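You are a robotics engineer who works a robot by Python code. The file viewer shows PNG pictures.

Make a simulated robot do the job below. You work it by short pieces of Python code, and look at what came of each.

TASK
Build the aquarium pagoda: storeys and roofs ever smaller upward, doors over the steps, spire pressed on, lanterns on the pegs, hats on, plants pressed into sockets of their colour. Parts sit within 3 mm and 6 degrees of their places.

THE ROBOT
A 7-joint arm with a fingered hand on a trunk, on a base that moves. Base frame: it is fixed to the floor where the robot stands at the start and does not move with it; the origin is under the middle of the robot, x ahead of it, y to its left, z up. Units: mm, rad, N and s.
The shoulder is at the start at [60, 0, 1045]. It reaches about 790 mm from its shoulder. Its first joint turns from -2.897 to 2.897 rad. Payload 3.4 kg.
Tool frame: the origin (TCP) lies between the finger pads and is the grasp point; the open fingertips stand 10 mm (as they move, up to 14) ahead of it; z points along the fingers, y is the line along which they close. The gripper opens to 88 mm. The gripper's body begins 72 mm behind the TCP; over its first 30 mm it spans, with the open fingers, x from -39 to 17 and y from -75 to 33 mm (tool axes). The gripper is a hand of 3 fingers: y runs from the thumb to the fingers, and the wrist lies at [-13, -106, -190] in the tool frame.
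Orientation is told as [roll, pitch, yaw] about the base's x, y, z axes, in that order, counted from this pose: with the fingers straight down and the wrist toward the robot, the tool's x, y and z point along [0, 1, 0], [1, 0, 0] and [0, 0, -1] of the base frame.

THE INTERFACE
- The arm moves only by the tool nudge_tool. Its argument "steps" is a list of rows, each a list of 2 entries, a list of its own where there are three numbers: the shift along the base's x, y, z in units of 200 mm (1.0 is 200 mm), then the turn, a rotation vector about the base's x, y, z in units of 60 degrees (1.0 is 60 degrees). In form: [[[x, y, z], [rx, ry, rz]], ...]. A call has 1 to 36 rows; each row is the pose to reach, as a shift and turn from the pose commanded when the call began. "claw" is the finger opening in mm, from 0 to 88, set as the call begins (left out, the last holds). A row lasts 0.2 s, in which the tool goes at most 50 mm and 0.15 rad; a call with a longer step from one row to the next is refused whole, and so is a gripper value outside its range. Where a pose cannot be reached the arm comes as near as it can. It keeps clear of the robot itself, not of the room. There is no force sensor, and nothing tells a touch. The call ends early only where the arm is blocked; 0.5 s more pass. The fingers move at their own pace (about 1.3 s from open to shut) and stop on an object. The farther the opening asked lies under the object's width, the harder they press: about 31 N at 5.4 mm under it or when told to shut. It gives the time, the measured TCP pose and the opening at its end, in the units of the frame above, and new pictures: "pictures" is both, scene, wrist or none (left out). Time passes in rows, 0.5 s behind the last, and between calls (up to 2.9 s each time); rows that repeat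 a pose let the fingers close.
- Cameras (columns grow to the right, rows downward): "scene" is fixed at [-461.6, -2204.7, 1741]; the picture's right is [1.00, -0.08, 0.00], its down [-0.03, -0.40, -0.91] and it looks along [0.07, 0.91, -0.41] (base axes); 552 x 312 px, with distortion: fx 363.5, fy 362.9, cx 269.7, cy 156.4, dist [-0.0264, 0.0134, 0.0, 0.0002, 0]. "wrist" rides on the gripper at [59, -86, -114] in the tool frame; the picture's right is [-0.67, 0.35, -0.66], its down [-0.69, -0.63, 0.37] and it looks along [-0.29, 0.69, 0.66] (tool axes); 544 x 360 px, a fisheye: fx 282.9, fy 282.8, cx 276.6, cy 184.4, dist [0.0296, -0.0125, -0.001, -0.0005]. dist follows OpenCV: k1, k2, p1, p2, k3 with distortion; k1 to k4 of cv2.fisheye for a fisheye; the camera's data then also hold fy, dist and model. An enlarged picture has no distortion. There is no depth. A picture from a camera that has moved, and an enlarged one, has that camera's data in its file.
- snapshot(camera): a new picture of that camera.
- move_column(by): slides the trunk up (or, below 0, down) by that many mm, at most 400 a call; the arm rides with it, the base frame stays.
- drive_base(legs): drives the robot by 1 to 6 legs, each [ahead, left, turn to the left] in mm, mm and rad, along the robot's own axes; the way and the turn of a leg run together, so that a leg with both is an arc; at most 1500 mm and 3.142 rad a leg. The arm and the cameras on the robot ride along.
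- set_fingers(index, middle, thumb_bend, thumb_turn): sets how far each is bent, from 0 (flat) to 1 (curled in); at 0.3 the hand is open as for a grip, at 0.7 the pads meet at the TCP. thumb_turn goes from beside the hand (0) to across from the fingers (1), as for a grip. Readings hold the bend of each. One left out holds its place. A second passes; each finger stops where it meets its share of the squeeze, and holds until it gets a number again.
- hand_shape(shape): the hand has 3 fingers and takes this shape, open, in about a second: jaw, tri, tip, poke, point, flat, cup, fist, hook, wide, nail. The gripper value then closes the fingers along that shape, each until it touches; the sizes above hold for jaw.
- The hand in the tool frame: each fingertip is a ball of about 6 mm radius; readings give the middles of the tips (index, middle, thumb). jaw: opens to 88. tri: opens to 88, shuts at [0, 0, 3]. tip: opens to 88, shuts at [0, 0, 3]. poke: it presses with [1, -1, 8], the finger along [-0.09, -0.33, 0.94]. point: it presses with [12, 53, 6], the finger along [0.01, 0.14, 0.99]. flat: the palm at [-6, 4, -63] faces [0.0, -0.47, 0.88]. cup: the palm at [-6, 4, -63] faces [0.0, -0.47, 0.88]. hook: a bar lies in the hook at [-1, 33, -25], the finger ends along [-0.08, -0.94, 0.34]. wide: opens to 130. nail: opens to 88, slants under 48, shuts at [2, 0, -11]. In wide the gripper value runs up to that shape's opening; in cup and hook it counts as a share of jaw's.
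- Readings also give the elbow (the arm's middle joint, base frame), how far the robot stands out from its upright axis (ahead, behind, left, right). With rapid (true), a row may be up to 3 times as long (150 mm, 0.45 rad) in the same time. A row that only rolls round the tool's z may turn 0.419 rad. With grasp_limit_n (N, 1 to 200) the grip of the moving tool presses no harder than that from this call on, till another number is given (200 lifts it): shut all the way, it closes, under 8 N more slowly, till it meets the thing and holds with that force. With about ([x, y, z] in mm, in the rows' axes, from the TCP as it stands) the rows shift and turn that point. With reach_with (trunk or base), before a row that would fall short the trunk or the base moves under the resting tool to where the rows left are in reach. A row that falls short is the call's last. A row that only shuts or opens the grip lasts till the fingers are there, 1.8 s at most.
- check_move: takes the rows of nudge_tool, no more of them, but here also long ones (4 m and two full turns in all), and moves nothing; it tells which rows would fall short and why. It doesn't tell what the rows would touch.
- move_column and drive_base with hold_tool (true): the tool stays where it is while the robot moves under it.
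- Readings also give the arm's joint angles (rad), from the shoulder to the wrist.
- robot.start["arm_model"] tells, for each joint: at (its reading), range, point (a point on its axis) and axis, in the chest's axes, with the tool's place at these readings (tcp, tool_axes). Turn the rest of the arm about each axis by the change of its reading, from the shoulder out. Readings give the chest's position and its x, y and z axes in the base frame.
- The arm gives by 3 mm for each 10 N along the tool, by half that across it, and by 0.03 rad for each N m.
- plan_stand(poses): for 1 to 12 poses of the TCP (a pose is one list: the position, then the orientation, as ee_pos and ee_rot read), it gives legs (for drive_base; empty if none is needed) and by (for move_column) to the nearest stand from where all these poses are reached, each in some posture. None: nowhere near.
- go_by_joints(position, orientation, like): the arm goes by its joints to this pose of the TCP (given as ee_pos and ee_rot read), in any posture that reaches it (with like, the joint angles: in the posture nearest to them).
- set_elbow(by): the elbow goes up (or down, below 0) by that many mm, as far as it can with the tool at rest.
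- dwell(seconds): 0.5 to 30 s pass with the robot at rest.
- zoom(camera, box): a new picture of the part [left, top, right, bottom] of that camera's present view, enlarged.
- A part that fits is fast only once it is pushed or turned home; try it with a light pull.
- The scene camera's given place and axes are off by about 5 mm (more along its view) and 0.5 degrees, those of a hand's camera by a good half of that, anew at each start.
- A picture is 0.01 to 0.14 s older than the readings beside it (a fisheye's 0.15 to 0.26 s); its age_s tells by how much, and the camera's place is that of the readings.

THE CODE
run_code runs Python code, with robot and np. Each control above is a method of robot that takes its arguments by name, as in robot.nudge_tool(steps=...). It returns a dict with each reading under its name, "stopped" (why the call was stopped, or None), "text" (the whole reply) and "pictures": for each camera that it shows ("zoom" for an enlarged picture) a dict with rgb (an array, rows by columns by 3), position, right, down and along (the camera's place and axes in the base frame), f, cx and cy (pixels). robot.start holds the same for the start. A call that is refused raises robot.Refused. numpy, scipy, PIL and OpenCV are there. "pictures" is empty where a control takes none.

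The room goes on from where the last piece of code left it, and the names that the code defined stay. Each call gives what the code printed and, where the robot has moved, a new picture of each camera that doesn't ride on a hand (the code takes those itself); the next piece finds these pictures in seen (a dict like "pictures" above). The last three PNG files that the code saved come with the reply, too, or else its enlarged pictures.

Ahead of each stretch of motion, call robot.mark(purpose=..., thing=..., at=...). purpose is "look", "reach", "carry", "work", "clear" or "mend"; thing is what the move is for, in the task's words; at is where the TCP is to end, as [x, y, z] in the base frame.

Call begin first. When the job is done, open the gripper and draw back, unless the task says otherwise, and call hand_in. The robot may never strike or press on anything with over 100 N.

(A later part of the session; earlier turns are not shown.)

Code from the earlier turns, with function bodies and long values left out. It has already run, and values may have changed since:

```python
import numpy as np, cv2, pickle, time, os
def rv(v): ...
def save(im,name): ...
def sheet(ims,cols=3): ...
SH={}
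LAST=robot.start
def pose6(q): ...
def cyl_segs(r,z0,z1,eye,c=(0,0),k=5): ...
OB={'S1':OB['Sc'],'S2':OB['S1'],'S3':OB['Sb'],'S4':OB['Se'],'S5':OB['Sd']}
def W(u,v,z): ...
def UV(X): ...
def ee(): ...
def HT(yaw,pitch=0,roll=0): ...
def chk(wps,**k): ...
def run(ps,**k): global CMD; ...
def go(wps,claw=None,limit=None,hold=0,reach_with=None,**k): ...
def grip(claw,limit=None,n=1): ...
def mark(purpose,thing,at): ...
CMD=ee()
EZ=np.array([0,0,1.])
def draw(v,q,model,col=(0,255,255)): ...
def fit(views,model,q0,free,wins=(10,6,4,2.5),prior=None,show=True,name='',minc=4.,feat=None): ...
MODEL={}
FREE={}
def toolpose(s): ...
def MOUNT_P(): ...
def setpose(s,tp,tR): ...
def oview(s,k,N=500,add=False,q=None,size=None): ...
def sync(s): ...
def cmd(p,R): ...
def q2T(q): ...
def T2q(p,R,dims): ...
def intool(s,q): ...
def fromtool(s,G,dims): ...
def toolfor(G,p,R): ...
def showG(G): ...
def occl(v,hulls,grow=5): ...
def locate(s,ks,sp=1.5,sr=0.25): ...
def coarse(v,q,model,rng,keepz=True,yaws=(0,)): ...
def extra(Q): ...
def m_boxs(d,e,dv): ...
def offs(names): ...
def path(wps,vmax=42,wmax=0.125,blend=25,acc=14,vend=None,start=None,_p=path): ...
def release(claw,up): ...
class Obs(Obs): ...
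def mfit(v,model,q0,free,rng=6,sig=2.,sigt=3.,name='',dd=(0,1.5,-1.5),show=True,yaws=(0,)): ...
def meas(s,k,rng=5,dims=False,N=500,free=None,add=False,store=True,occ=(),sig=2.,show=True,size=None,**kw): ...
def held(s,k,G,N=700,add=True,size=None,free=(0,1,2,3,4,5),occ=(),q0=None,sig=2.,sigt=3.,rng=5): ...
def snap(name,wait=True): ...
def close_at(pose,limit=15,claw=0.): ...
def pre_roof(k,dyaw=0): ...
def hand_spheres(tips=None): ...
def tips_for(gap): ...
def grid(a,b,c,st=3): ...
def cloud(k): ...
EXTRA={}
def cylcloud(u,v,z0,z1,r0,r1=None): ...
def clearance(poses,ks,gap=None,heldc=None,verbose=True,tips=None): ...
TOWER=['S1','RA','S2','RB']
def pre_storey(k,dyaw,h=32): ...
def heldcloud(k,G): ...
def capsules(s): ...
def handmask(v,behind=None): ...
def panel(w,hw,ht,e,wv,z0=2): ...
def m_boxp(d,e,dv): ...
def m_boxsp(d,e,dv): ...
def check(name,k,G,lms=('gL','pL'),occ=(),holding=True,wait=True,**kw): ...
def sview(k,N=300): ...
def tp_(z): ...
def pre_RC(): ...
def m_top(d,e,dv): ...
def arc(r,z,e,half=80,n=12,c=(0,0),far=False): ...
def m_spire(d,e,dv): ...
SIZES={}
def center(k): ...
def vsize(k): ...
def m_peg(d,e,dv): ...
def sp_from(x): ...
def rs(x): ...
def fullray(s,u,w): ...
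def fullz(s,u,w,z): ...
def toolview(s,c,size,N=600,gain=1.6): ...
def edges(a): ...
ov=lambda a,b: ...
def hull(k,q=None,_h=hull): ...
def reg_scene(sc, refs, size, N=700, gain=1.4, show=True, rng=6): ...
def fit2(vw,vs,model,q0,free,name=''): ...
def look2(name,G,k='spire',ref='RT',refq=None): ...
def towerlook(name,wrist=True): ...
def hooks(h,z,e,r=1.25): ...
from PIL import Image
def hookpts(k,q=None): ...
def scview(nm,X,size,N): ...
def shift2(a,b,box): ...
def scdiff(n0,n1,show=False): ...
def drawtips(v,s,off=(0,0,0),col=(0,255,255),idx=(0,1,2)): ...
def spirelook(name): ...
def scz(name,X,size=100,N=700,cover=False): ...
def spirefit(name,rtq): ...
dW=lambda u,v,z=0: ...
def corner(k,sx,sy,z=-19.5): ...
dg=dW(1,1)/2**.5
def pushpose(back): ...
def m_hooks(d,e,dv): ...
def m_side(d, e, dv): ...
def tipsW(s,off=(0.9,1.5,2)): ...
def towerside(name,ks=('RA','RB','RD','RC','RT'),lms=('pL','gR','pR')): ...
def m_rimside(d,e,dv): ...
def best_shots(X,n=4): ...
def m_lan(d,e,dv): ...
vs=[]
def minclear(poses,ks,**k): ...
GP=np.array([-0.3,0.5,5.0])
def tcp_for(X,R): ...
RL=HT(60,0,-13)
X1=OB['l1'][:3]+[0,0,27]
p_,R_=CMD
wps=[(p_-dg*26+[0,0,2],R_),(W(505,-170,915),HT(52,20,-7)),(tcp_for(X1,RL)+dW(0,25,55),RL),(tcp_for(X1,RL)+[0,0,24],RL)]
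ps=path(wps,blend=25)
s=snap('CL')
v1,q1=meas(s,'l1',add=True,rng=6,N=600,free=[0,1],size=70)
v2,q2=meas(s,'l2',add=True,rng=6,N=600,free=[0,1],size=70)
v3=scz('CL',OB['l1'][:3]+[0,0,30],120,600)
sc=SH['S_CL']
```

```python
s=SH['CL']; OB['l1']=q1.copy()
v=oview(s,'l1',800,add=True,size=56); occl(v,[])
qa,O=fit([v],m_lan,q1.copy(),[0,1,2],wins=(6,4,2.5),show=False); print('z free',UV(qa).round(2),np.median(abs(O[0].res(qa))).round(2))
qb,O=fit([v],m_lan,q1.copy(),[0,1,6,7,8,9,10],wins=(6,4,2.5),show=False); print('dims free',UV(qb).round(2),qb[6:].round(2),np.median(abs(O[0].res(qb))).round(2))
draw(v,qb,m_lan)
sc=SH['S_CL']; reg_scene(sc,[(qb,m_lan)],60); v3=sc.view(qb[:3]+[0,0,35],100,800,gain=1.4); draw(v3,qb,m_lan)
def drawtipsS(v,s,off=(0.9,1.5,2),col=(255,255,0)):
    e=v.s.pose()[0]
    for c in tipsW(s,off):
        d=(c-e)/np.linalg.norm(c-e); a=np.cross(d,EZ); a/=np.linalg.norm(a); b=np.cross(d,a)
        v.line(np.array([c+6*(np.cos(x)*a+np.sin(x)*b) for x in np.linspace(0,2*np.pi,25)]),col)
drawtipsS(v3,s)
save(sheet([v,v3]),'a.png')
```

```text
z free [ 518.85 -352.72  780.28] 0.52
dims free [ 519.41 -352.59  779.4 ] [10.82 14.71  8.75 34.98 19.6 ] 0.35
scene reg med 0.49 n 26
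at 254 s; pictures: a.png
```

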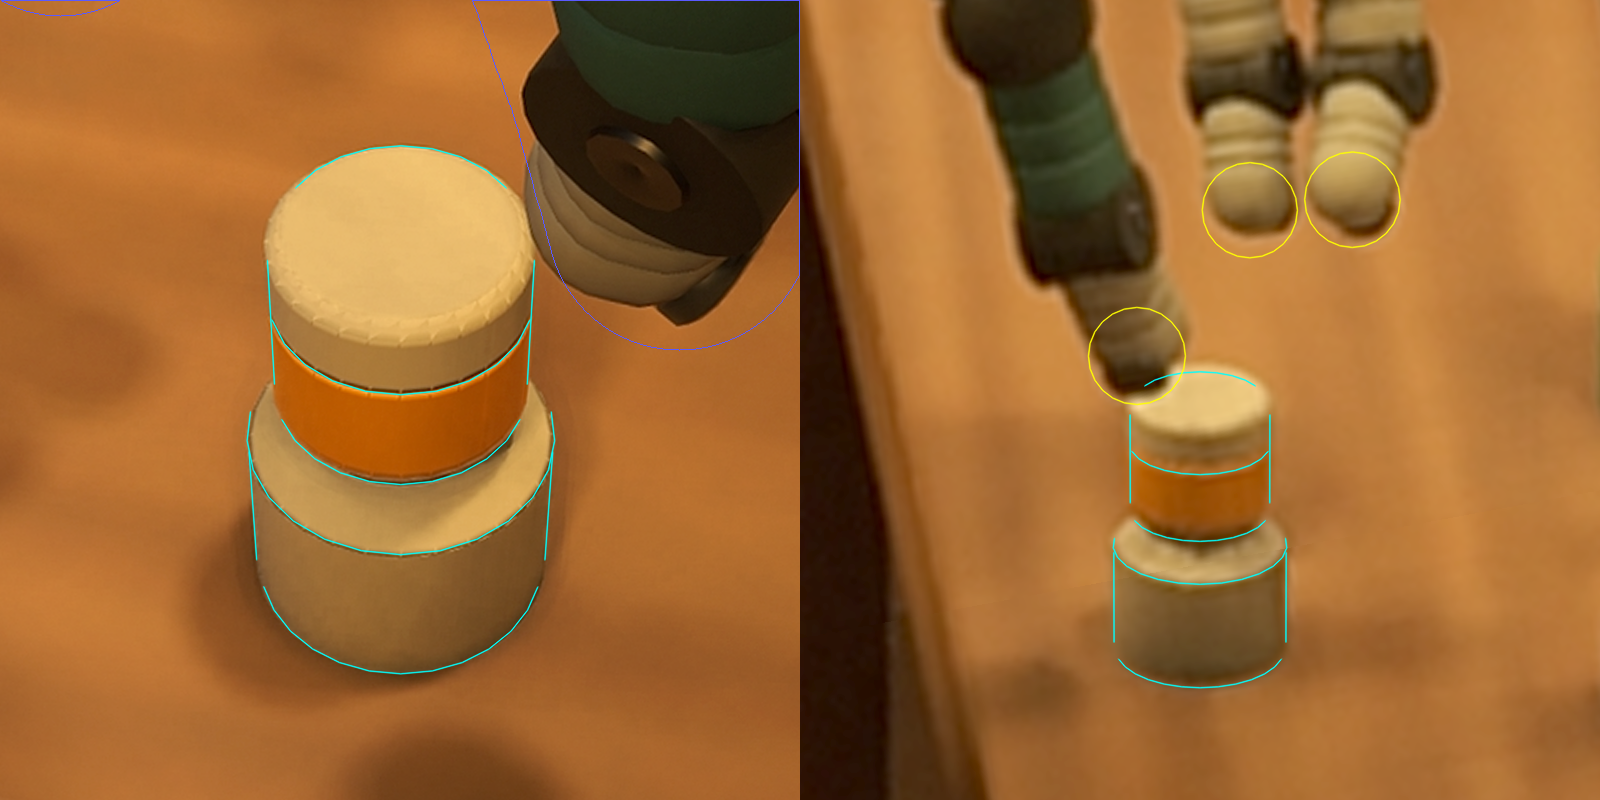

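```python
OB['l1']=qb.copy(); OB['l2']=q2.copy(); OB['l2'][6:]=qb[6:]
GP=np.array([-0.3,0.3,4.2])
def aim(s,X,R):
    tp,tR=toolpose(s); return X-R@GP+(s.cmd[0]-tp)
X1=qb[:3]+[0,0,26.5]; pl=aim(s,X1,RL); print(UV(pl))
mark('reach','lantern',pl)
go([(pl+[0,0,10],RL),(pl,RL)],vmax=10,acc=5,blend=5)
grip(12,10)
s=snap('CM'); s.holding=True
v=oview(s,'l1',700,add=True,size=60); occl(v,[]); q=mfit(v,m_lan,OB['l1'].copy(),[0,1,2,4,5],rng=3,sig=0.7,sigt=6,name='l1'); drawtips(v,s,(0.9,1.5,1),(255,255,0))
v3=scz('CM',OB['l1'][:3]+[0,0,25],80,700); save(sheet([v,v3]),'a.png'); G=intool(s,q); showG(G); print(LAST['fingertips'])
```

```text
[ 517.41 -351.56  810.28]
t 255.7 stop None uvz [ 517.1 -352.3  810.9] rpy(T) [-13.    0.2  60.2] gap 34.0 q [ 1.67  1.6   1.48  1.32 -0.94  1.2  -1.61] elb [ 161. -297. 1027.] chestz 1039.5
   n 5 err(uvz) [-0.3 -0.7  0.6] rot [-0.15  0.08  0.24]
t 257.3 stop None uvz [ 517.3 -352.2  810.8] rpy(T) [-13.    0.1  60.2] gap 14.1 q [ 1.67  1.6   1.48  1.32 -0.94  1.2  -1.61] elb [ 161. -297. 1027.] chestz 1039.5
   n 1 err(uvz) [-0.1 -0.6  0.5] rot [-0.05  0.02  0.24]
   tips [[4.8, 11.8, 4.8], [-9.0, 12.2, 3.6], [-0.1, -12.7, 2.2]] bend [0.65, 0.65, 0.63, 1.0]
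l1 uvz [ 520.95 -353.66  780.06] yawT 0.00 [-3.39 -0.87]  inl 33/48 med 0.42
in tool [ 4.62 -0.15 30.41] rot [-60.16   3.2   10.29]
[[5.2, 11.0, 3.1], [-9.0, 12.2, 3.6], [-0.1, -12.7, 2.2]]
at 258 s; pictures: scene, a.png
```

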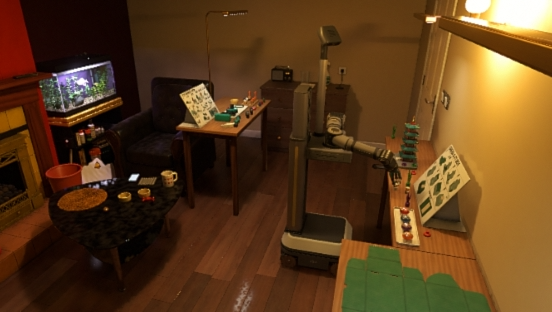

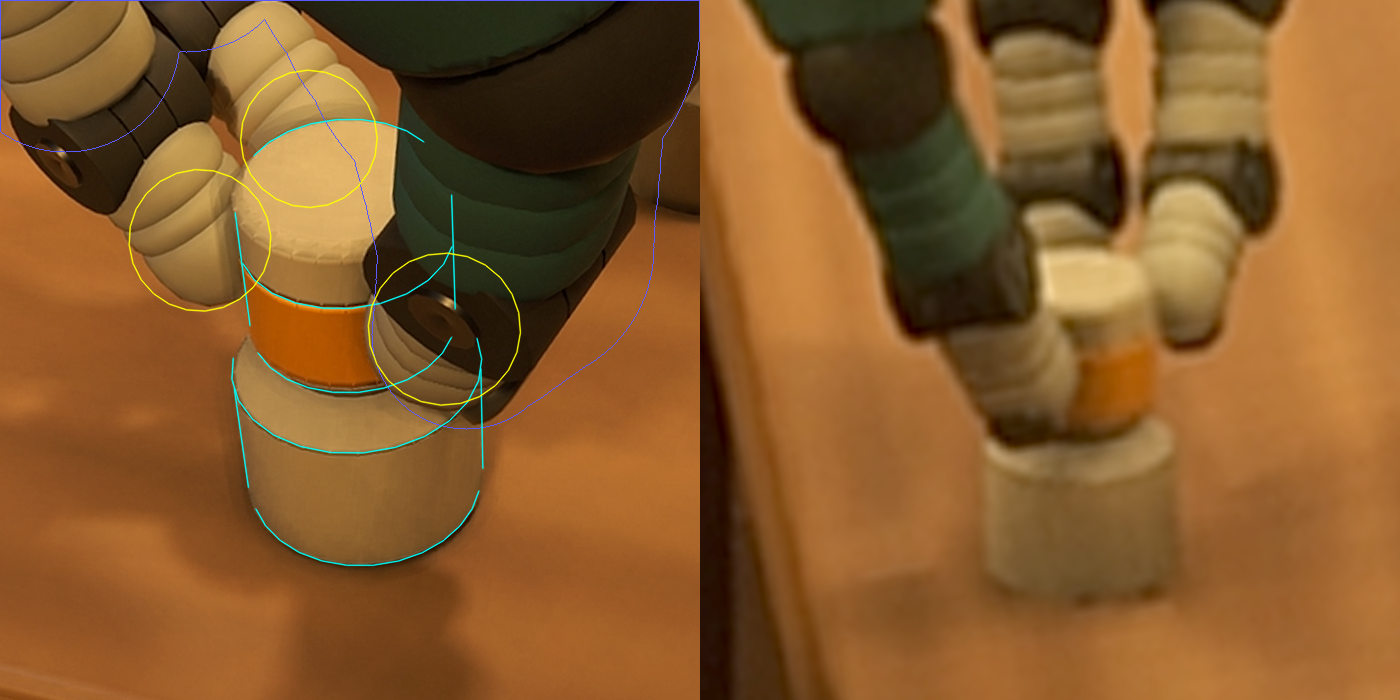

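```python
GL=G; OB['l1']=q.copy()
def round_top(r,H,rho,e,half=85,n=12):
    a0=np.arctan2(e[1],e[0])+np.pi; P=[]
    for a in a0+np.radians(np.linspace(-half,half,n+1)):
        rad=np.array([np.cos(a),np.sin(a),0]); t=np.array([-np.sin(a),np.cos(a),0]); c=rad*(r-rho)+[0,0,H-rho]; nn=np.cross(t,c-e); nn/=np.linalg.norm(nn)
        if nn@(rad+EZ*0.3)<0: nn=-nn
        P.append(c+rho*nn)
    return [(P[i],P[i+1],1) for i in range(n)]
def m_peg2(d,e,dv): return round_top(d[0],d[1],d[2],e,n=10)+cyl_segs(d[0],1.0,d[1]-d[2],e,k=6)+arc(d[0],0,e,70,8)
vs=[]
for k in ('kR','kL'):
    q0=np.r_[OB[k][:2],797,0,0,0,4,11,2.]
    V=[SH[n].view(q0[:3]+[0,0,5],28,450,gain=1.8) for n in ('CC','CJ')]
    for v in V: v.mask=np.zeros((450,450),bool)
    q,O=fit(V,m_peg2,q0,[0,1,2,6,7,8],wins=(16,10,6,4),show=False,minc=2.); print(k,UV(q).round(2),q[6:].round(2),[np.median(abs(o.res(q))).round(2) for o in O])
    for v in V: draw(v,q,m_peg2)
    vs+=V; globals()['q_'+k]=q
save(sheet(vs,cols=4),'a.png')
```

```text
kR [536.46  -5.35 796.8 ] [ 3.96 11.28  0.62] [np.float64(0.23), np.float64(0.15)]
kL [533.57  98.37 796.9 ] [ 3.96 12.65  3.38] [np.float64(0.77), np.float64(0.21)]
at 258 s; pictures: a.png
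```

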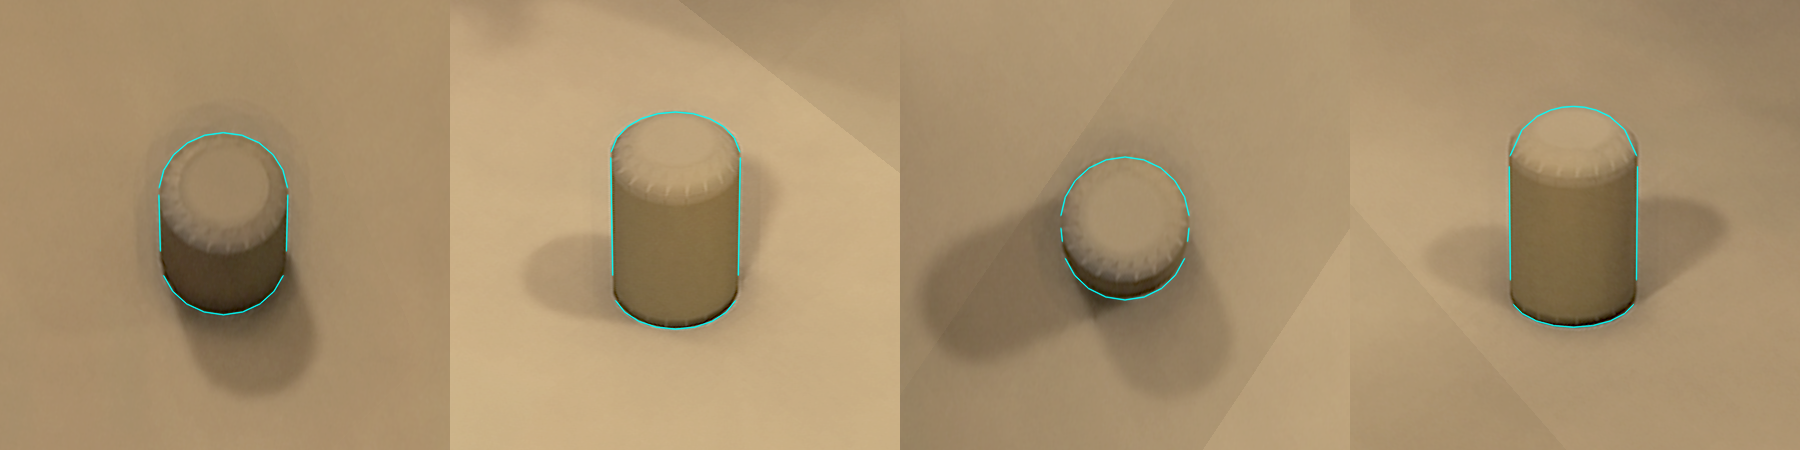

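```python
for k in ('kR','kL'):
    q=globals()['q_'+k].copy(); q[2]=796.85; q[6:]=[3.96,11.65,1.2]; OB[k]=q; MODEL[k]=m_peg2; FREE[k]=[0,1,2]; SIZES[k]=(5,30)
def upright(G,yaw,X):
    """tool pose that holds the round part upright with its base at X, the closing axis at this yaw"""
    g,Rg=G; ax=Rg[:,2]                      # part's axis in the tool frame
    R=HT(yaw); a=R@ax; c=np.cross(a,EZ); R=rv(c/max(np.linalg.norm(c),1e-9)*np.arctan2(np.linalg.norm(c),a[2]))@R
    return X-R@g,R
COR=dW(-0.8,0.5,0.5)
KR=OB['kR'][:3].copy(); KL=OB['kL'][:3].copy()
ph,Rh=upright(GL,100,KR+[0,0,17]); print(UV(ph),np.degrees(np.arccos(-Rh[2,2])))
p_,R_=CMD
wps=[(p_+[0,0,32],R_),(W(505,-150,860),HT(85,0,-12)),(ph+dW(-18,-30,8)+COR,Rh),(ph+COR,Rh)]
ps=path(wps,blend=20)
heldc=cylcloud(0,0,0,35,10.8); heldc=(heldc-W(0,0,0))@GL[1].T+GL[0]
clearance(ps,TOWER+['board','gplant','l2','peg'],gap=14,heldc=heldc)
clearance([(ph-[0,0,17],Rh),(ph,Rh)],TOWER,gap=30)
mark('carry','lantern',ph-[0,0,17])
go(wps,blend=20,acc=9,vmax=38)
def hover(name,k,G,pk,lms,size=70,free=(0,1,2,4,5)):
    s=snap(name); s.holding=True; print(LAST['finger_gap'],LAST['fingertips'])
    OB[k]=fromtool(s,G,OB[k][6:])
    for l in lms: meas(s,l,add=True,rng=4,occ=[k],show=False,free=[0,1,2],sig=1.)
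    if lms: locate(s,list(lms),sp=1.2,sr=0.15)
    OB[k]=fromtool(s,G,OB[k][6:]); vw=oview(s,k,700,size=size,add=True); occl(vw,[])
    q=mfit(vw,MODEL[k],OB[k].copy(),list(free),rng=3,sig=0.7,sigt=4,name=name); OB[k]=q; draw(vw,OB[pk],MODEL[pk],(255,255,0))
    vs_=scz(name,q[:3]+[0,0,10],80,700)
    G2=intool(s,q); showG(G2); print('from seat',UV(q[:3]-OB[pk][:3]).round(2),'tool-cmd',UV(toolpose(s)[0]-CMD[0]).round(2))
    save(sheet([vw,vs_]),'a.png'); return s,q,G2
s,q,G2=hover('CN','l1',GL,'kR',())
r=robot.snapshot(camera='wrist'); Image.fromarray(r['pictures']['wrist']['rgb']).resize((1088,720)).save('b.png')
```

```text
[535.67  -6.62 844.58] 10.77107616149761
clear: {'RA': (12.0, 'held', 12), 'table': (12.2, 'held', 0), 'RD': (19.8, 'palm', 12), 'RB': (23.0, 'finger', 12), 'gplant': (36.1, 'finger', 1), 'S1': (38.0, 'finger', 12), 'RC': (38.1, 'flange', 12), 'S2': (39.3, 'finger', 12), 'l2': (40.1, 'finger', 0)}
clear: {'RA': (13.6, 'finger', 0), 'RD': (19.5, 'palm', 1), 'RB': (19.9, 'palm', 0), 'S1': (36.0, 'finger', 0), 'table': (36.8, 'finger', 0), 'S2': (38.1, 'finger', 1), 'RC': (38.4, 'flange', 1)}
t 261.3 stop None uvz [535.2  -4.8 845. ] rpy(T) [-10.5  -2.4 100.2] gap 12.2 q [ 1.27  1.56  1.51  1.86 -0.96  1.11 -1.37] elb [ 262. -267. 1049.] chestz 1047.4
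   n 15 err(uvz) [ 0.3  1.3 -0.1] rot [ 0.04  0.03 -0.04]
12.3 [[4.5, 10.8, 2.9], [-9.2, 11.6, 3.0], [-0.1, -13.0, 2.3]]
CN uvz [535.78  -4.26 813.26] yawT 40.12 [ 1.03 -0.24]  inl 38/47 med 0.42
in tool [ 4.81 -0.03 30.75] rot [-60.35   4.22  10.24]
from seat [-0.68  1.09 16.41] tool-cmd [ 0.19  0.41 -0.74]
at 262 s; pictures: scene, a.png, b.png
```

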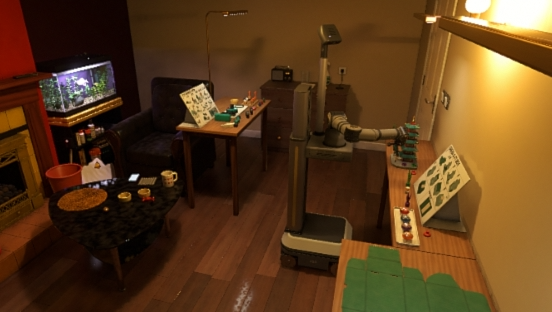

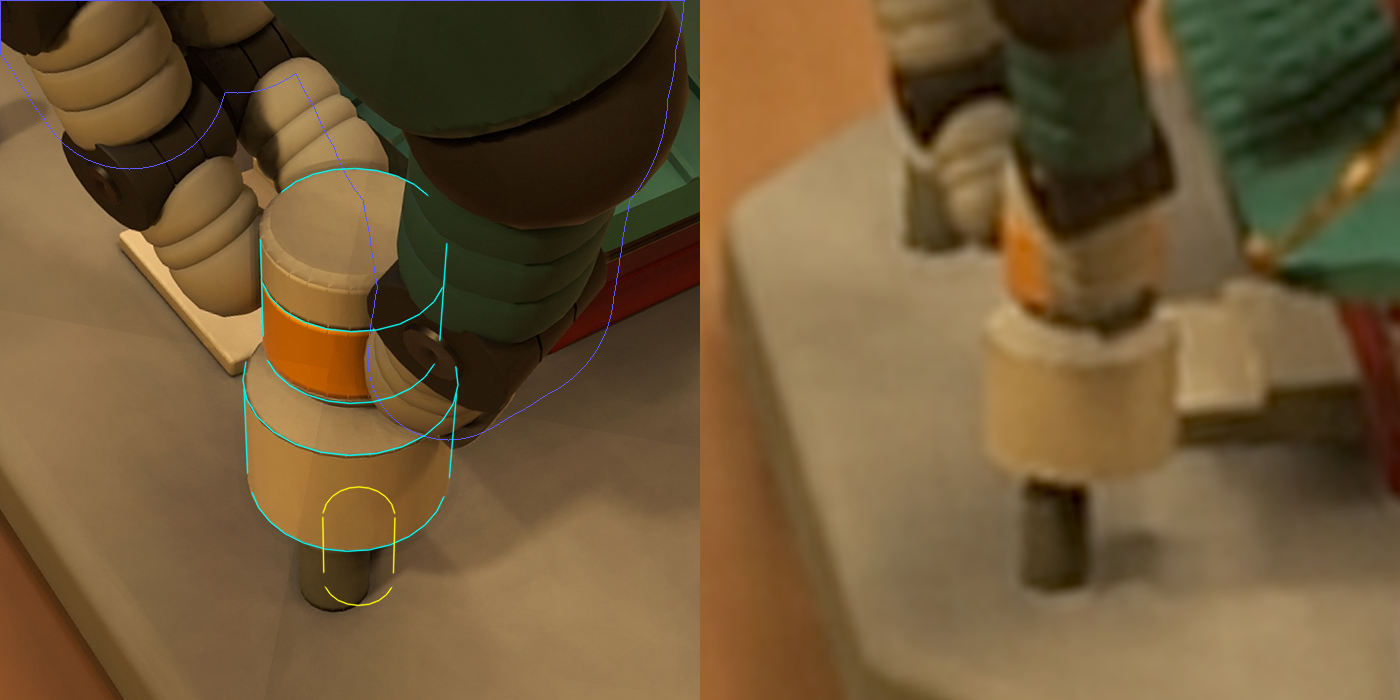

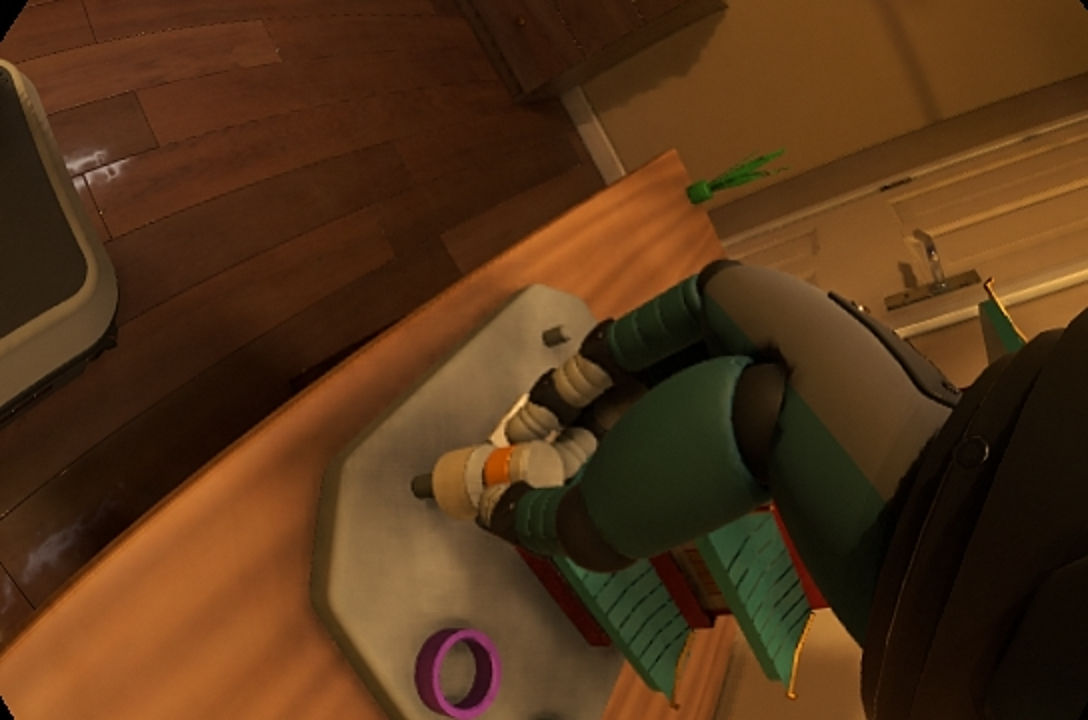

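```python
def m_pegbase(d,e,dv): return cyl_segs(d[0],0.8,5,e,k=5)+arc(d[0],0,e,80,10)
def reg2(name,k,pk,lms,size=70,pm=m_pegbase,srefs=None):
    s=SH[name]; sc=SH['S_'+name]; G=intool(s,OB[k])
    for l in lms: meas(s,l,add=True,rng=4,occ=[k],show=False,free=[0,1,2],sig=1.)
    if lms: locate(s,list(lms),sp=1.5,sr=0.15)
    if pm:
        m0=MODEL[pk]; MODEL[pk]=pm; OB[k]=fromtool(s,G,OB[k][6:]); meas(s,pk,add=True,rng=2,show=False,free=[0,1],sig=1.); MODEL[pk]=m0
        locate(s,list(lms)+[pk],sp=1.5,sr=0.15)
    OB[k]=fromtool(s,G,OB[k][6:])
    reg_scene(sc,srefs or [(OB[pk],pm)],50,rng=4)
    vs_=sc.view(OB[k][:3]+[0,0,5],70,700,gain=1.4); vs_.mask=np.zeros((700,700),bool); draw(vs_,OB[pk],pm or MODEL[pk],(255,255,0))
    vw=oview(s,k,700,size=size); occl(vw,[]); draw(vw,OB[pk],pm or MODEL[pk],(255,255,0))
    q=fit2(vw,vs_,MODEL[k],OB[k].copy(),[0,1,2,4,5],name); OB[k]=q; G2=intool(s,q); showG(G2)
    print('from seat',UV(q[:3]-OB[pk][:3]).round(2),'tool-cmd',UV(toolpose(s)[0]-s.cmd[0]).round(2)); save(sheet([vw,vs_]),'a.png'); return q,G2
q,G2=reg2('CN','l1','kR',('pR','kL'))
```

```text
locate CN [ 2.66 -0.96  0.34] [0.03 0.02 0.02] sd [0.14 0.06 0.19 0.07 0.13 0.07] [('pR', 0.1), ('kL', 0.32)]
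locate CN [ 2.77 -0.9   0.42] [-0.02  0.15  0.02] sd [0.08 0.04 0.08 0.03 0.09 0.02] [('pR', 0.15), ('kL', 0.37), ('kR', 0.22)]
scene reg med 0.49 n 19
CN uvz [538.99  -4.44 812.48] tilt [0.51 0.59] [('42/48', 0.59), ('23/70', 0.68)]
in tool [ 4.4   0.55 32.06] rot [-60.24   3.62  10.93]
from seat [ 2.53  0.9  15.63] tool-cmd [ 2.97 -0.49 -0.32]
at 262 s; pictures: a.png
```

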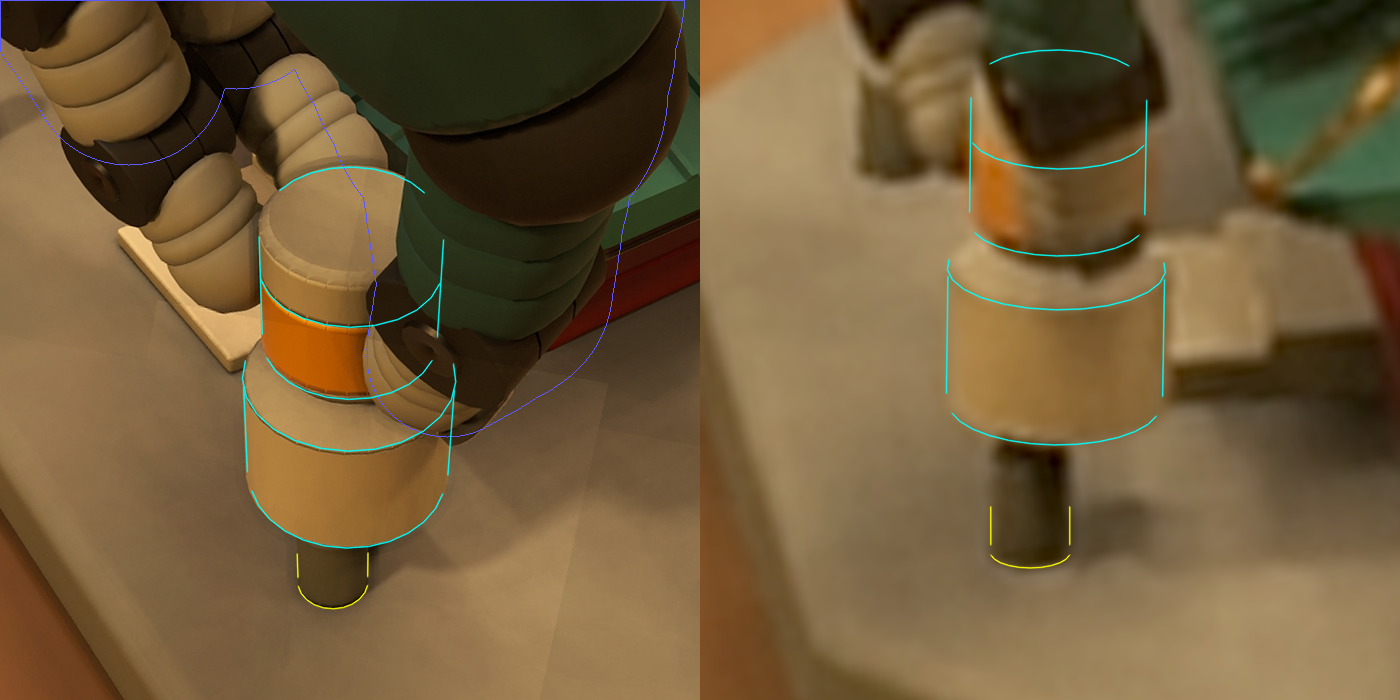

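```python
GL=G2
p_,R_=CMD
run([(p_+dW(-1.5,-0.4,-1),R_),(p_+dW(-2.6,-0.7,-2.6),R_)])
s,q,G2=hover('CO','l1',GL,'kR',())
q,G2=reg2('CO','l1','kR',('pR','kL'))
```

```text
t 262.8 stop None uvz [532.4  -5.1 841.5] rpy(T) [-10.5  -2.4 100.2] gap 13.6 q [ 1.28  1.56  1.5   1.87 -0.97  1.1  -1.37] elb [ 257. -269. 1048.] chestz 1047.4
   n 2 err(uvz) [ 0.2  1.8 -1. ] rot [ 0.04  0.03 -0.04]
12.0 [[5.1, 10.5, 3.1], [-9.4, 12.9, 3.5], [1.1, -12.2, 1.9]]
CO uvz [535.77  -5.33 811.14] yawT 40.17 [-0.86 -2.49]  inl 33/43 med 0.36
in tool [ 2.32  0.15 31.24] rot [-60.01   2.36   7.86]
from seat [-0.69  0.02 14.29] tool-cmd [ 0.37 -0.55 -0.23]
locate CO [ 2.65  0.24 -0.05] [ 0.06 -0.01 -0.06] sd [0.14 0.06 0.19 0.07 0.12 0.07] [('pR', 0.09), ('kL', 0.47)]
locate CO [ 2.81  0.29 -0.05] [ 0.05  0.11 -0.03] sd [0.08 0.04 0.09 0.03 0.09 0.02] [('pR', 0.15), ('kL', 0.39), ('kR', 0.39)]
scene reg med 0.45 n 18
CO uvz [539.07  -4.27 809.97] tilt [-1.16 -2.08] [('35/43', 0.57), ('30/70', 0.54)]
in tool [ 1.86  0.73 32.48] rot [-59.94   1.96   8.22]
from seat [ 2.61  1.08 13.12] tool-cmd [ 3.17 -0.26 -0.28]
at 263 s; pictures: scene, a.png
```

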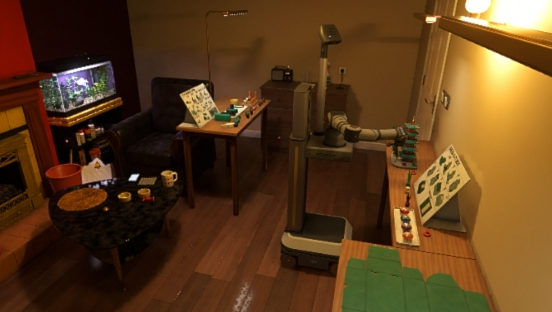

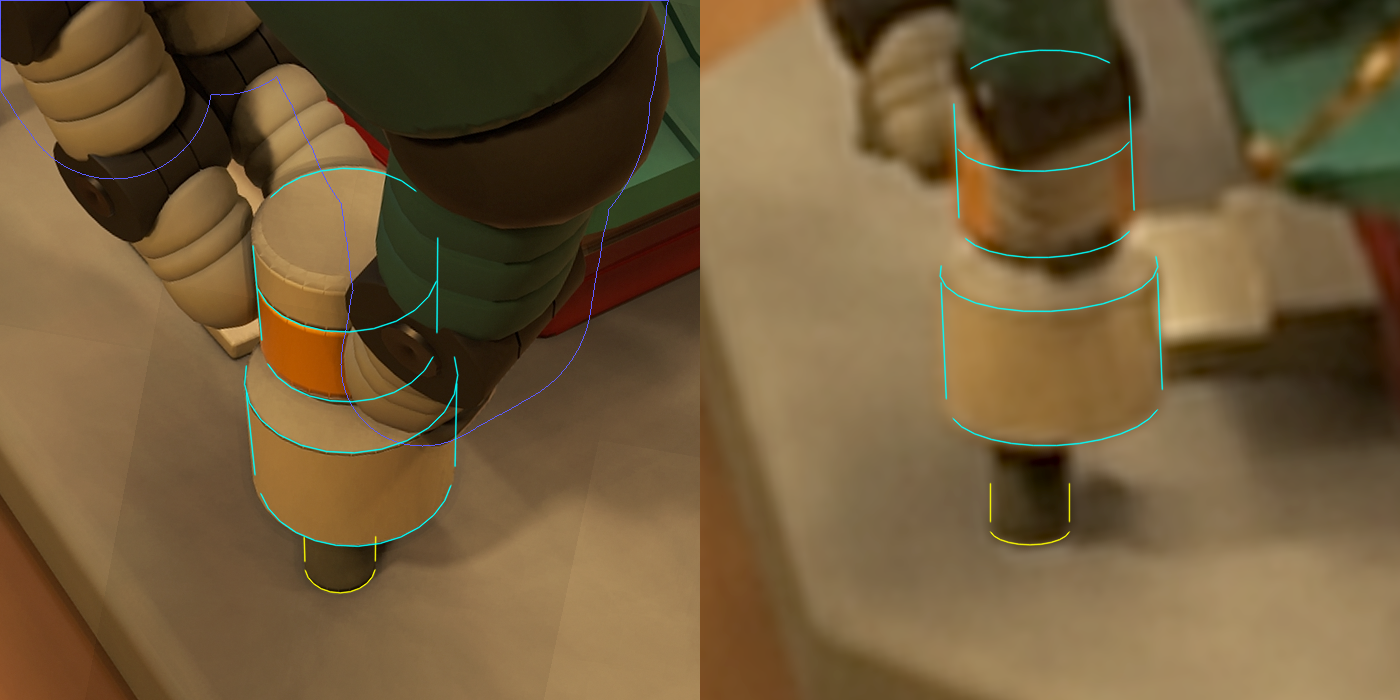

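```python
GL=G2
def corr(s,q,X,frac=1.0):
    """commanded pose that brings the held part (pose q in shot s) upright with its base at X"""
    p,R=pose6(q); a=R[:,2]; c=np.cross(a,EZ); D=rv(frac*c/max(np.linalg.norm(c),1e-9)*np.arctan2(np.linalg.norm(c),a[2]))
    tp,tR=toolpose(s); return X+D@(tp-p)+(s.cmd[0]-tp),D@s.cmd[1]
s=SH['CO']
P=[corr(s,q,KR+[0,0,z]) for z in (13.1,12.2,10.3,8.2)]
print(UV(P[0][0]-CMD[0]))
run(P)
s,q,G2=hover('CP','l1',GL,'kR',())
q,G2=reg2('CP','l1','kR',('pR','kL'),pm=None,srefs=[(OB['pR'],MODEL['pR'])])
```

```text
[-1.3  -0.82  0.12]
t 264.7 stop None uvz [531.  -7. 836.] rpy(T) [ -8.4  -2.2 100. ] gap 12.6 q [ 1.26  1.56  1.48  1.85 -0.96  1.13 -1.36] elb [ 263. -270. 1049.] chestz 1047.4
   n 4 err(uvz) [ 0.   0.7 -1.7] rot [-0.05 -0.24 -0.13]
11.2 [[4.7, 10.6, 3.7], [-9.4, 12.9, 3.5], [1.9, -12.4, 4.1]]
CP uvz [533.34  -6.6  805.4 ] yawT 40.21 [ 1.09 -1.38]  inl 32/40 med 0.30
in tool [ 1.82  0.45 31.61] rot [-60.15   3.4    6.84]
from seat [-3.12 -1.26  8.55] tool-cmd [-0.05 -1.03 -0.79]
locate CP [3.04 0.12 0.24] [ 0.11  0.03 -0.1 ] sd [0.14 0.06 0.2  0.07 0.12 0.07] [('pR', 0.09), ('kL', 0.13)]
scene reg med 0.24 n 15
CP uvz [536.53  -6.04 804.98] tilt [ 0.98 -0.98] [('34/39', 0.42), ('22/70', 0.64)]
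in tool [ 1.69  0.78 32.32] rot [-60.12   3.19   7.29]
from seat [ 0.07 -0.69  8.13] tool-cmd [ 2.99 -0.91 -0.54]
at 265 s; pictures: scene, a.png
```

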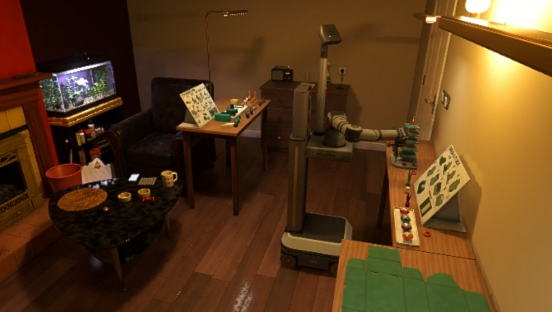

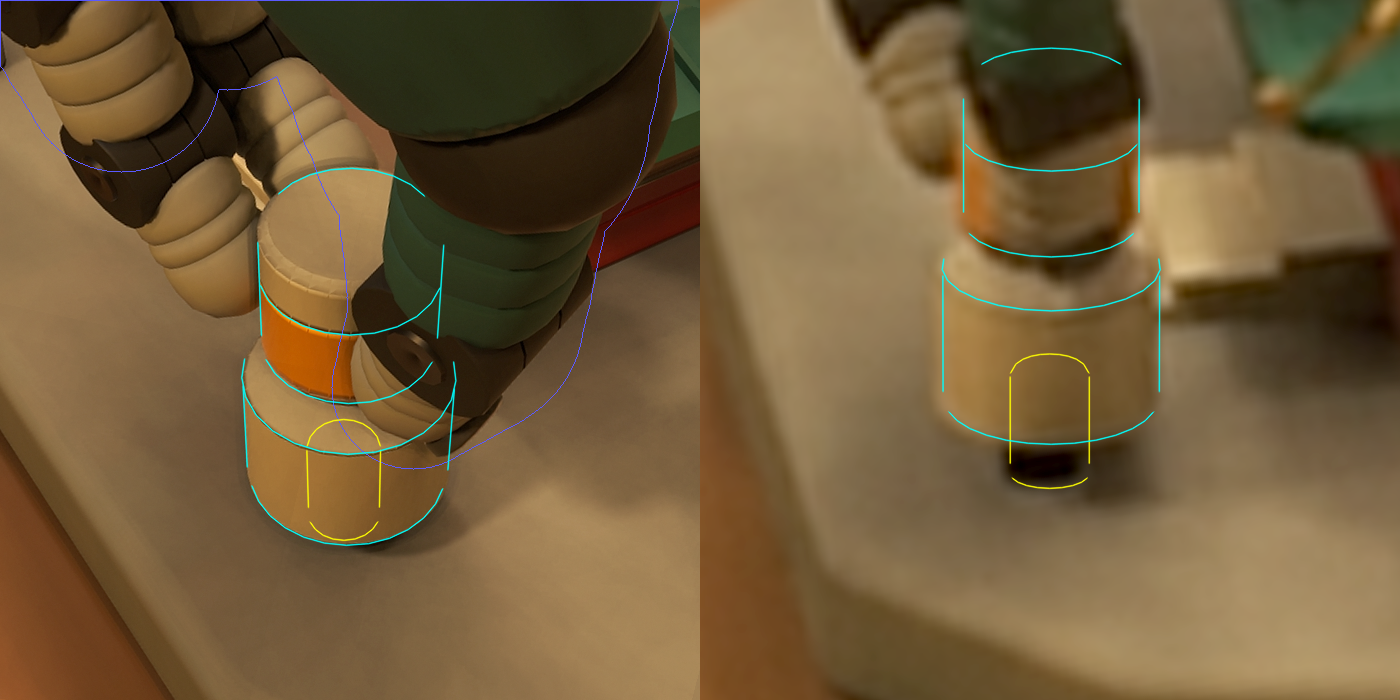

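```python
GL=G2; p_,R_=CMD
run([(p_+dW(0.1,0.4)*f+[0,0,-d],R_) for f,d in ((0.5,2.5),(1,5.5),(1,8),(1,10))])
s=snap('CQ'); s.holding=True
OB['l1']=fromtool(s,GL,OB['l1'][6:]); v=oview(s,'l1',600,add=True); v3=scz('CQ',KR+[0,0,15],80,600)
q,G2=reg2('CQ','l1','kR',('pR','kL'),pm=None,srefs=[(OB['pR'],MODEL['pR'])])
```

```text
t 266.6 stop None uvz [532.1  -7.4 827.8] rpy(T) [ -8.4  -2.2 100. ] gap 12.1 q [ 1.25  1.57  1.47  1.84 -0.96  1.11 -1.37] elb [ 266. -268. 1046.] chestz 1047.5
   n 4 err(uvz) [ 1.  -0.2  0.1] rot [-0.05 -0.24 -0.13]
locate CQ [ 2.   -0.45  0.44] [-0.02  0.02  0.06] sd [0.14 0.05 0.19 0.07 0.12 0.07] [('pR', 0.1), ('kL', 0.1)]
scene reg med 0.70 n 19
CQ uvz [536.59  -5.53 796.78] tilt [0.36 0.79] [('34/42', 0.33), ('27/70', 0.37)]
in tool [ 2.1   0.36 31.62] rot [-60.02   2.56   9.09]
from seat [ 0.13 -0.18 -0.07] tool-cmd [ 3.37 -0.3   0.64]
at 267 s; pictures: scene, a.png
```

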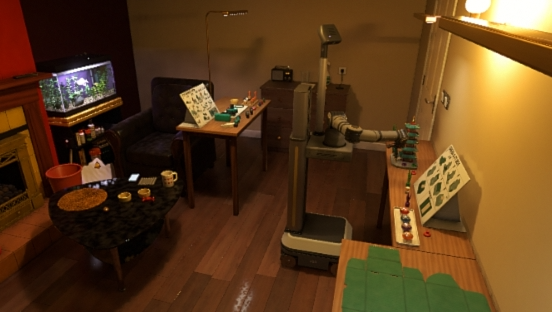

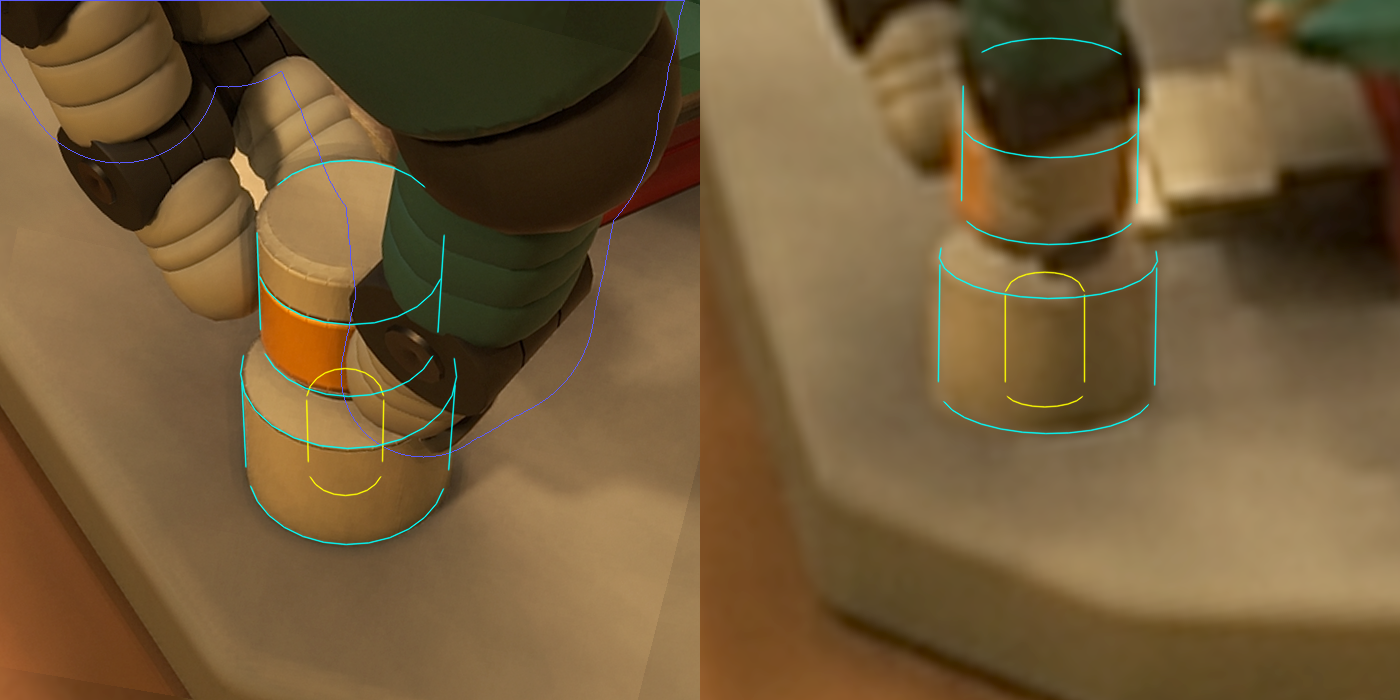

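```python
OB['l1']=np.r_[KR,0,0,0,OB['l1'][6:]]; EXTRA['l1']=cylcloud(*UV(KR)[:2],797,832,10.8)
RL2=HT(55,0,-12); X2=OB['l2'][:3]+[0,0,26.5]
p_,R_=CMD
wps=[(p_+dW(-30,-5,20),R_),(W(495,-170,875),HT(78,0,-11)),(W(525,-345,865),RL2),(tcp_for(X2,RL2)+dW(-3,0,40),RL2),(tcp_for(X2,RL2)+dW(-0.8,0.7,24),RL2)]
ps=path(wps,blend=22)
clearance(ps,TOWER+['board','gplant','l1','l2','pplantF'],gap=34); clearance([(tcp_for(X2,RL2),RL2)],['board','gplant','pplantF'],gap=34)
chk(wps+[(tcp_for(X2,RL2),RL2)])
```

```text
clear: {'l1': (7.0, 'finger', 0), 'l2': (11.5, 'finger', 13), 'gplant': (17.5, 'finger', 10), 'RA': (28.8, 'finger', 0), 'RD': (32.6, 'palm', 0), 'RB': (34.5, 'palm', 0), 'board': (43.6, 'finger', 13), 'table': (44.0, 'finger', 13)}
clear: {'table': (20.0, 'finger', 0), 'gplant': (25.1, 'finger', 0), 'board': (30.7, 'finger', 0)}
15 rows: every row is in reach
fingertips at the last pose, as now bent (base frame): [[425.0, -539.0, 806.0], [434.0, -549.0, 809.0], [408.0, -556.0, 807.0]]
at 267 s; pictures: scene
```

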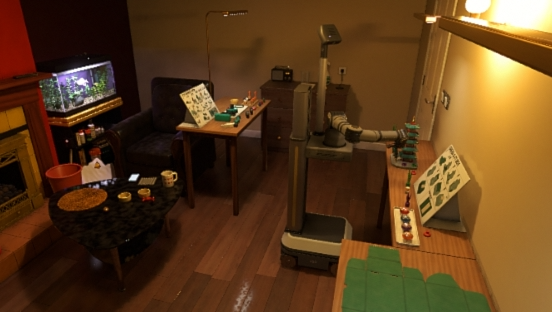

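```python
mark('clear','lantern',p_+dW(-30,-5,20))
release(34,1.0)
wps[2]=(W(518,-362,865),RL2)
mark('reach','lantern',tcp_for(X2,RL2))
go(wps,blend=22,acc=9)
def prelook(name,k,size=60,free=(0,1),rng=5,h=35):
    s=snap(name)
    v1,q1=meas(s,k,add=True,rng=rng,N=700,free=list(free),size=size); drawtips(v1,s,(0.9,1.5,1),(255,255,0))
    scz(name,q1[:3]+[0,0,h],100,600); sc=SH['S_'+name]; reg_scene(sc,[(q1,MODEL[k])],60)
    v3=sc.view(q1[:3]+[0,0,h],100,700,gain=1.4); draw(v3,q1,MODEL[k]); drawtipsS(v3,s,(0.9,1.5,1))
    save(sheet([v1,v3]),'a.png'); print('tool-cmd',UV(toolpose(s)[0]-CMD[0]).round(2)); return s,q1
s,q=prelook('CR','l2')
```

```text
t 268.4 stop None uvz [532.   -7.5 827.6] rpy(T) [ -8.4  -2.2 100. ] gap 30.8 q [ 1.25  1.57  1.47  1.84 -0.96  1.11 -1.37] elb [ 263. -269. 1046.] chestz 1047.4
   n 4 err(uvz) [ 1.  -0.3 -1.1] rot [-0.05 -0.24 -0.13]
t 272.0 stop None uvz [ 578.6 -377.3  833.8] rpy(T) [-11.9   0.1  55.3] gap 30.8 q [ 1.39  1.58  1.5   0.92 -0.89  1.26 -1.61] elb [ 234. -281. 1042.] chestz 1045.8
   n 16 err(uvz) [ 1.9 -0.5 -0.1] rot [-0.05  0.13  0.25]
CR:l2 uvz [ 579.2  -378.02  779.4 ] yawT 0.00 [0. 0.]  inl 45/70 med 0.44
scene reg med 0.60 n 35
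tool-cmd [ 1.04 -0.61  0.02]
at 272 s; pictures: scene, a.png
```

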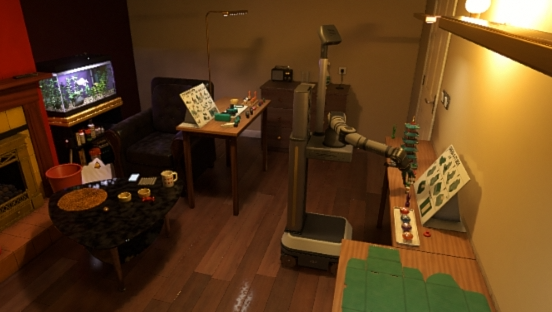

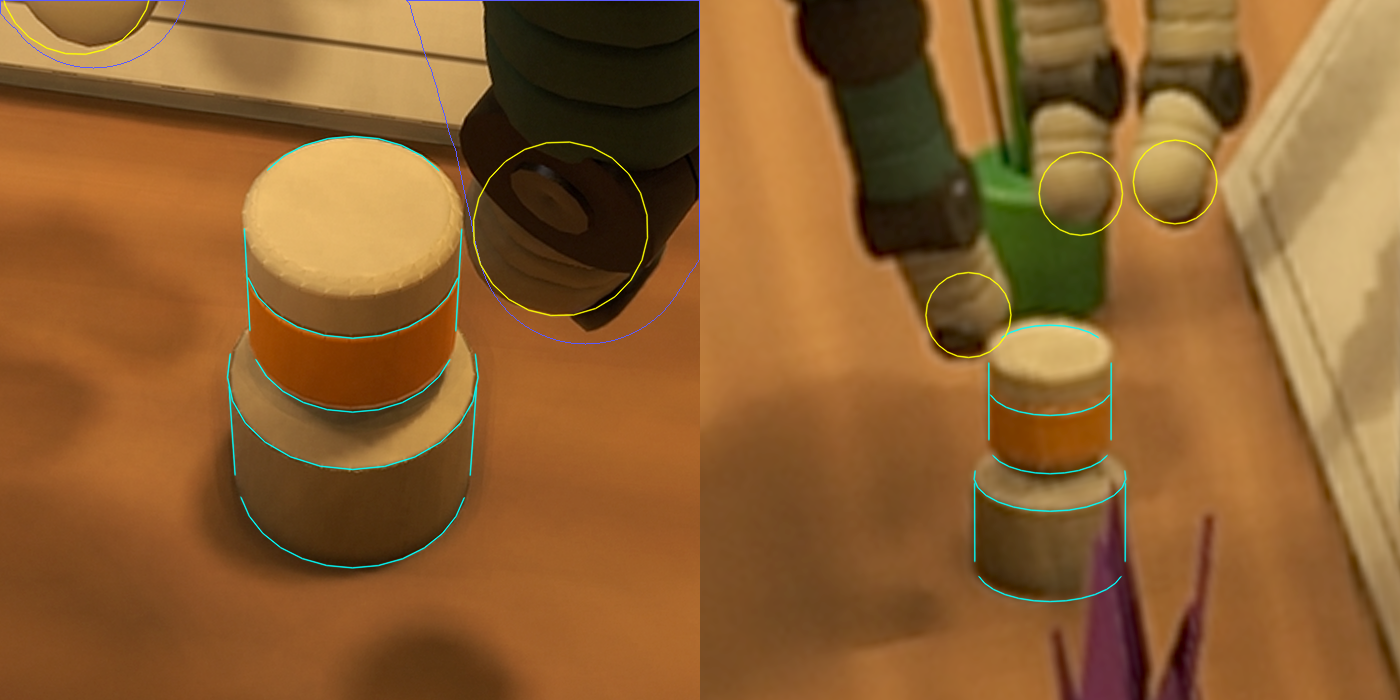

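```python
OB['l2']=q.copy(); X2=q[:3]+[0,0,26]; pl=aim(s,X2,RL2)+dW(0.5,0.3); print(UV(pl-CMD[0]))
mark('reach','lantern',pl)
go([(pl+[0,0,10],RL2),(pl,RL2)],vmax=10,acc=5,blend=5)
grip(11.5,10)
def griplook(name,k,size=60,h=25):
    s=snap(name); s.holding=True
    v=oview(s,k,700,add=True,size=size); occl(v,[]); q=mfit(v,MODEL[k],OB[k].copy(),[0,1,2,4,5],rng=3,sig=0.7,sigt=6,name=k); drawtips(v,s,(0.9,1.5,1),(255,255,0))
    v3=scz(name,OB[k][:3]+[0,0,h],size*1.3,700); save(sheet([v,v3]),'a.png'); G=intool(s,q); showG(G); print(LAST['fingertips']); OB[k]=q; return s,q,G
s,q,GL=griplook('CS','l2')
```

```text
[  0.82   0.07 -24.52]
t 273.6 stop None uvz [ 577.9 -375.2  809.6] rpy(T) [-12.    0.1  55.3] gap 30.8 q [ 1.37  1.62  1.47  0.9  -0.9   1.23 -1.64] elb [ 233. -280. 1031.] chestz 1045.8
   n 4 err(uvz) [0.4 1.5 0.2] rot [-0.08  0.09  0.25]
t 274.9 stop None uvz [ 577.7 -375.4  809.5] rpy(T) [-12.    0.2  55.3] gap 11.1 q [ 1.37  1.62  1.47  0.9  -0.9   1.23 -1.64] elb [ 233. -280. 1031.] chestz 1045.8
   n 1 err(uvz) [0.2 1.3 0.1] rot [-0.13  0.12  0.25]
   tips [[4.9, 11.7, 4.2], [-10.2, 10.9, 3.3], [0.3, -13.3, 3.0]] bend [0.65, 0.66, 0.64, 1.0]
l2 uvz [ 578.64 -377.64  779.64] yawT 0.00 [-0.45  1.33]  inl 34/47 med 0.25
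in tool [ 5.39  0.23 30.44] rot [-55.7    6.55  11.13]
[[4.9, 11.4, 2.7], [-9.2, 11.6, 3.5], [0.2, -15.0, 2.6]]
at 275 s; pictures: scene, a.png
```

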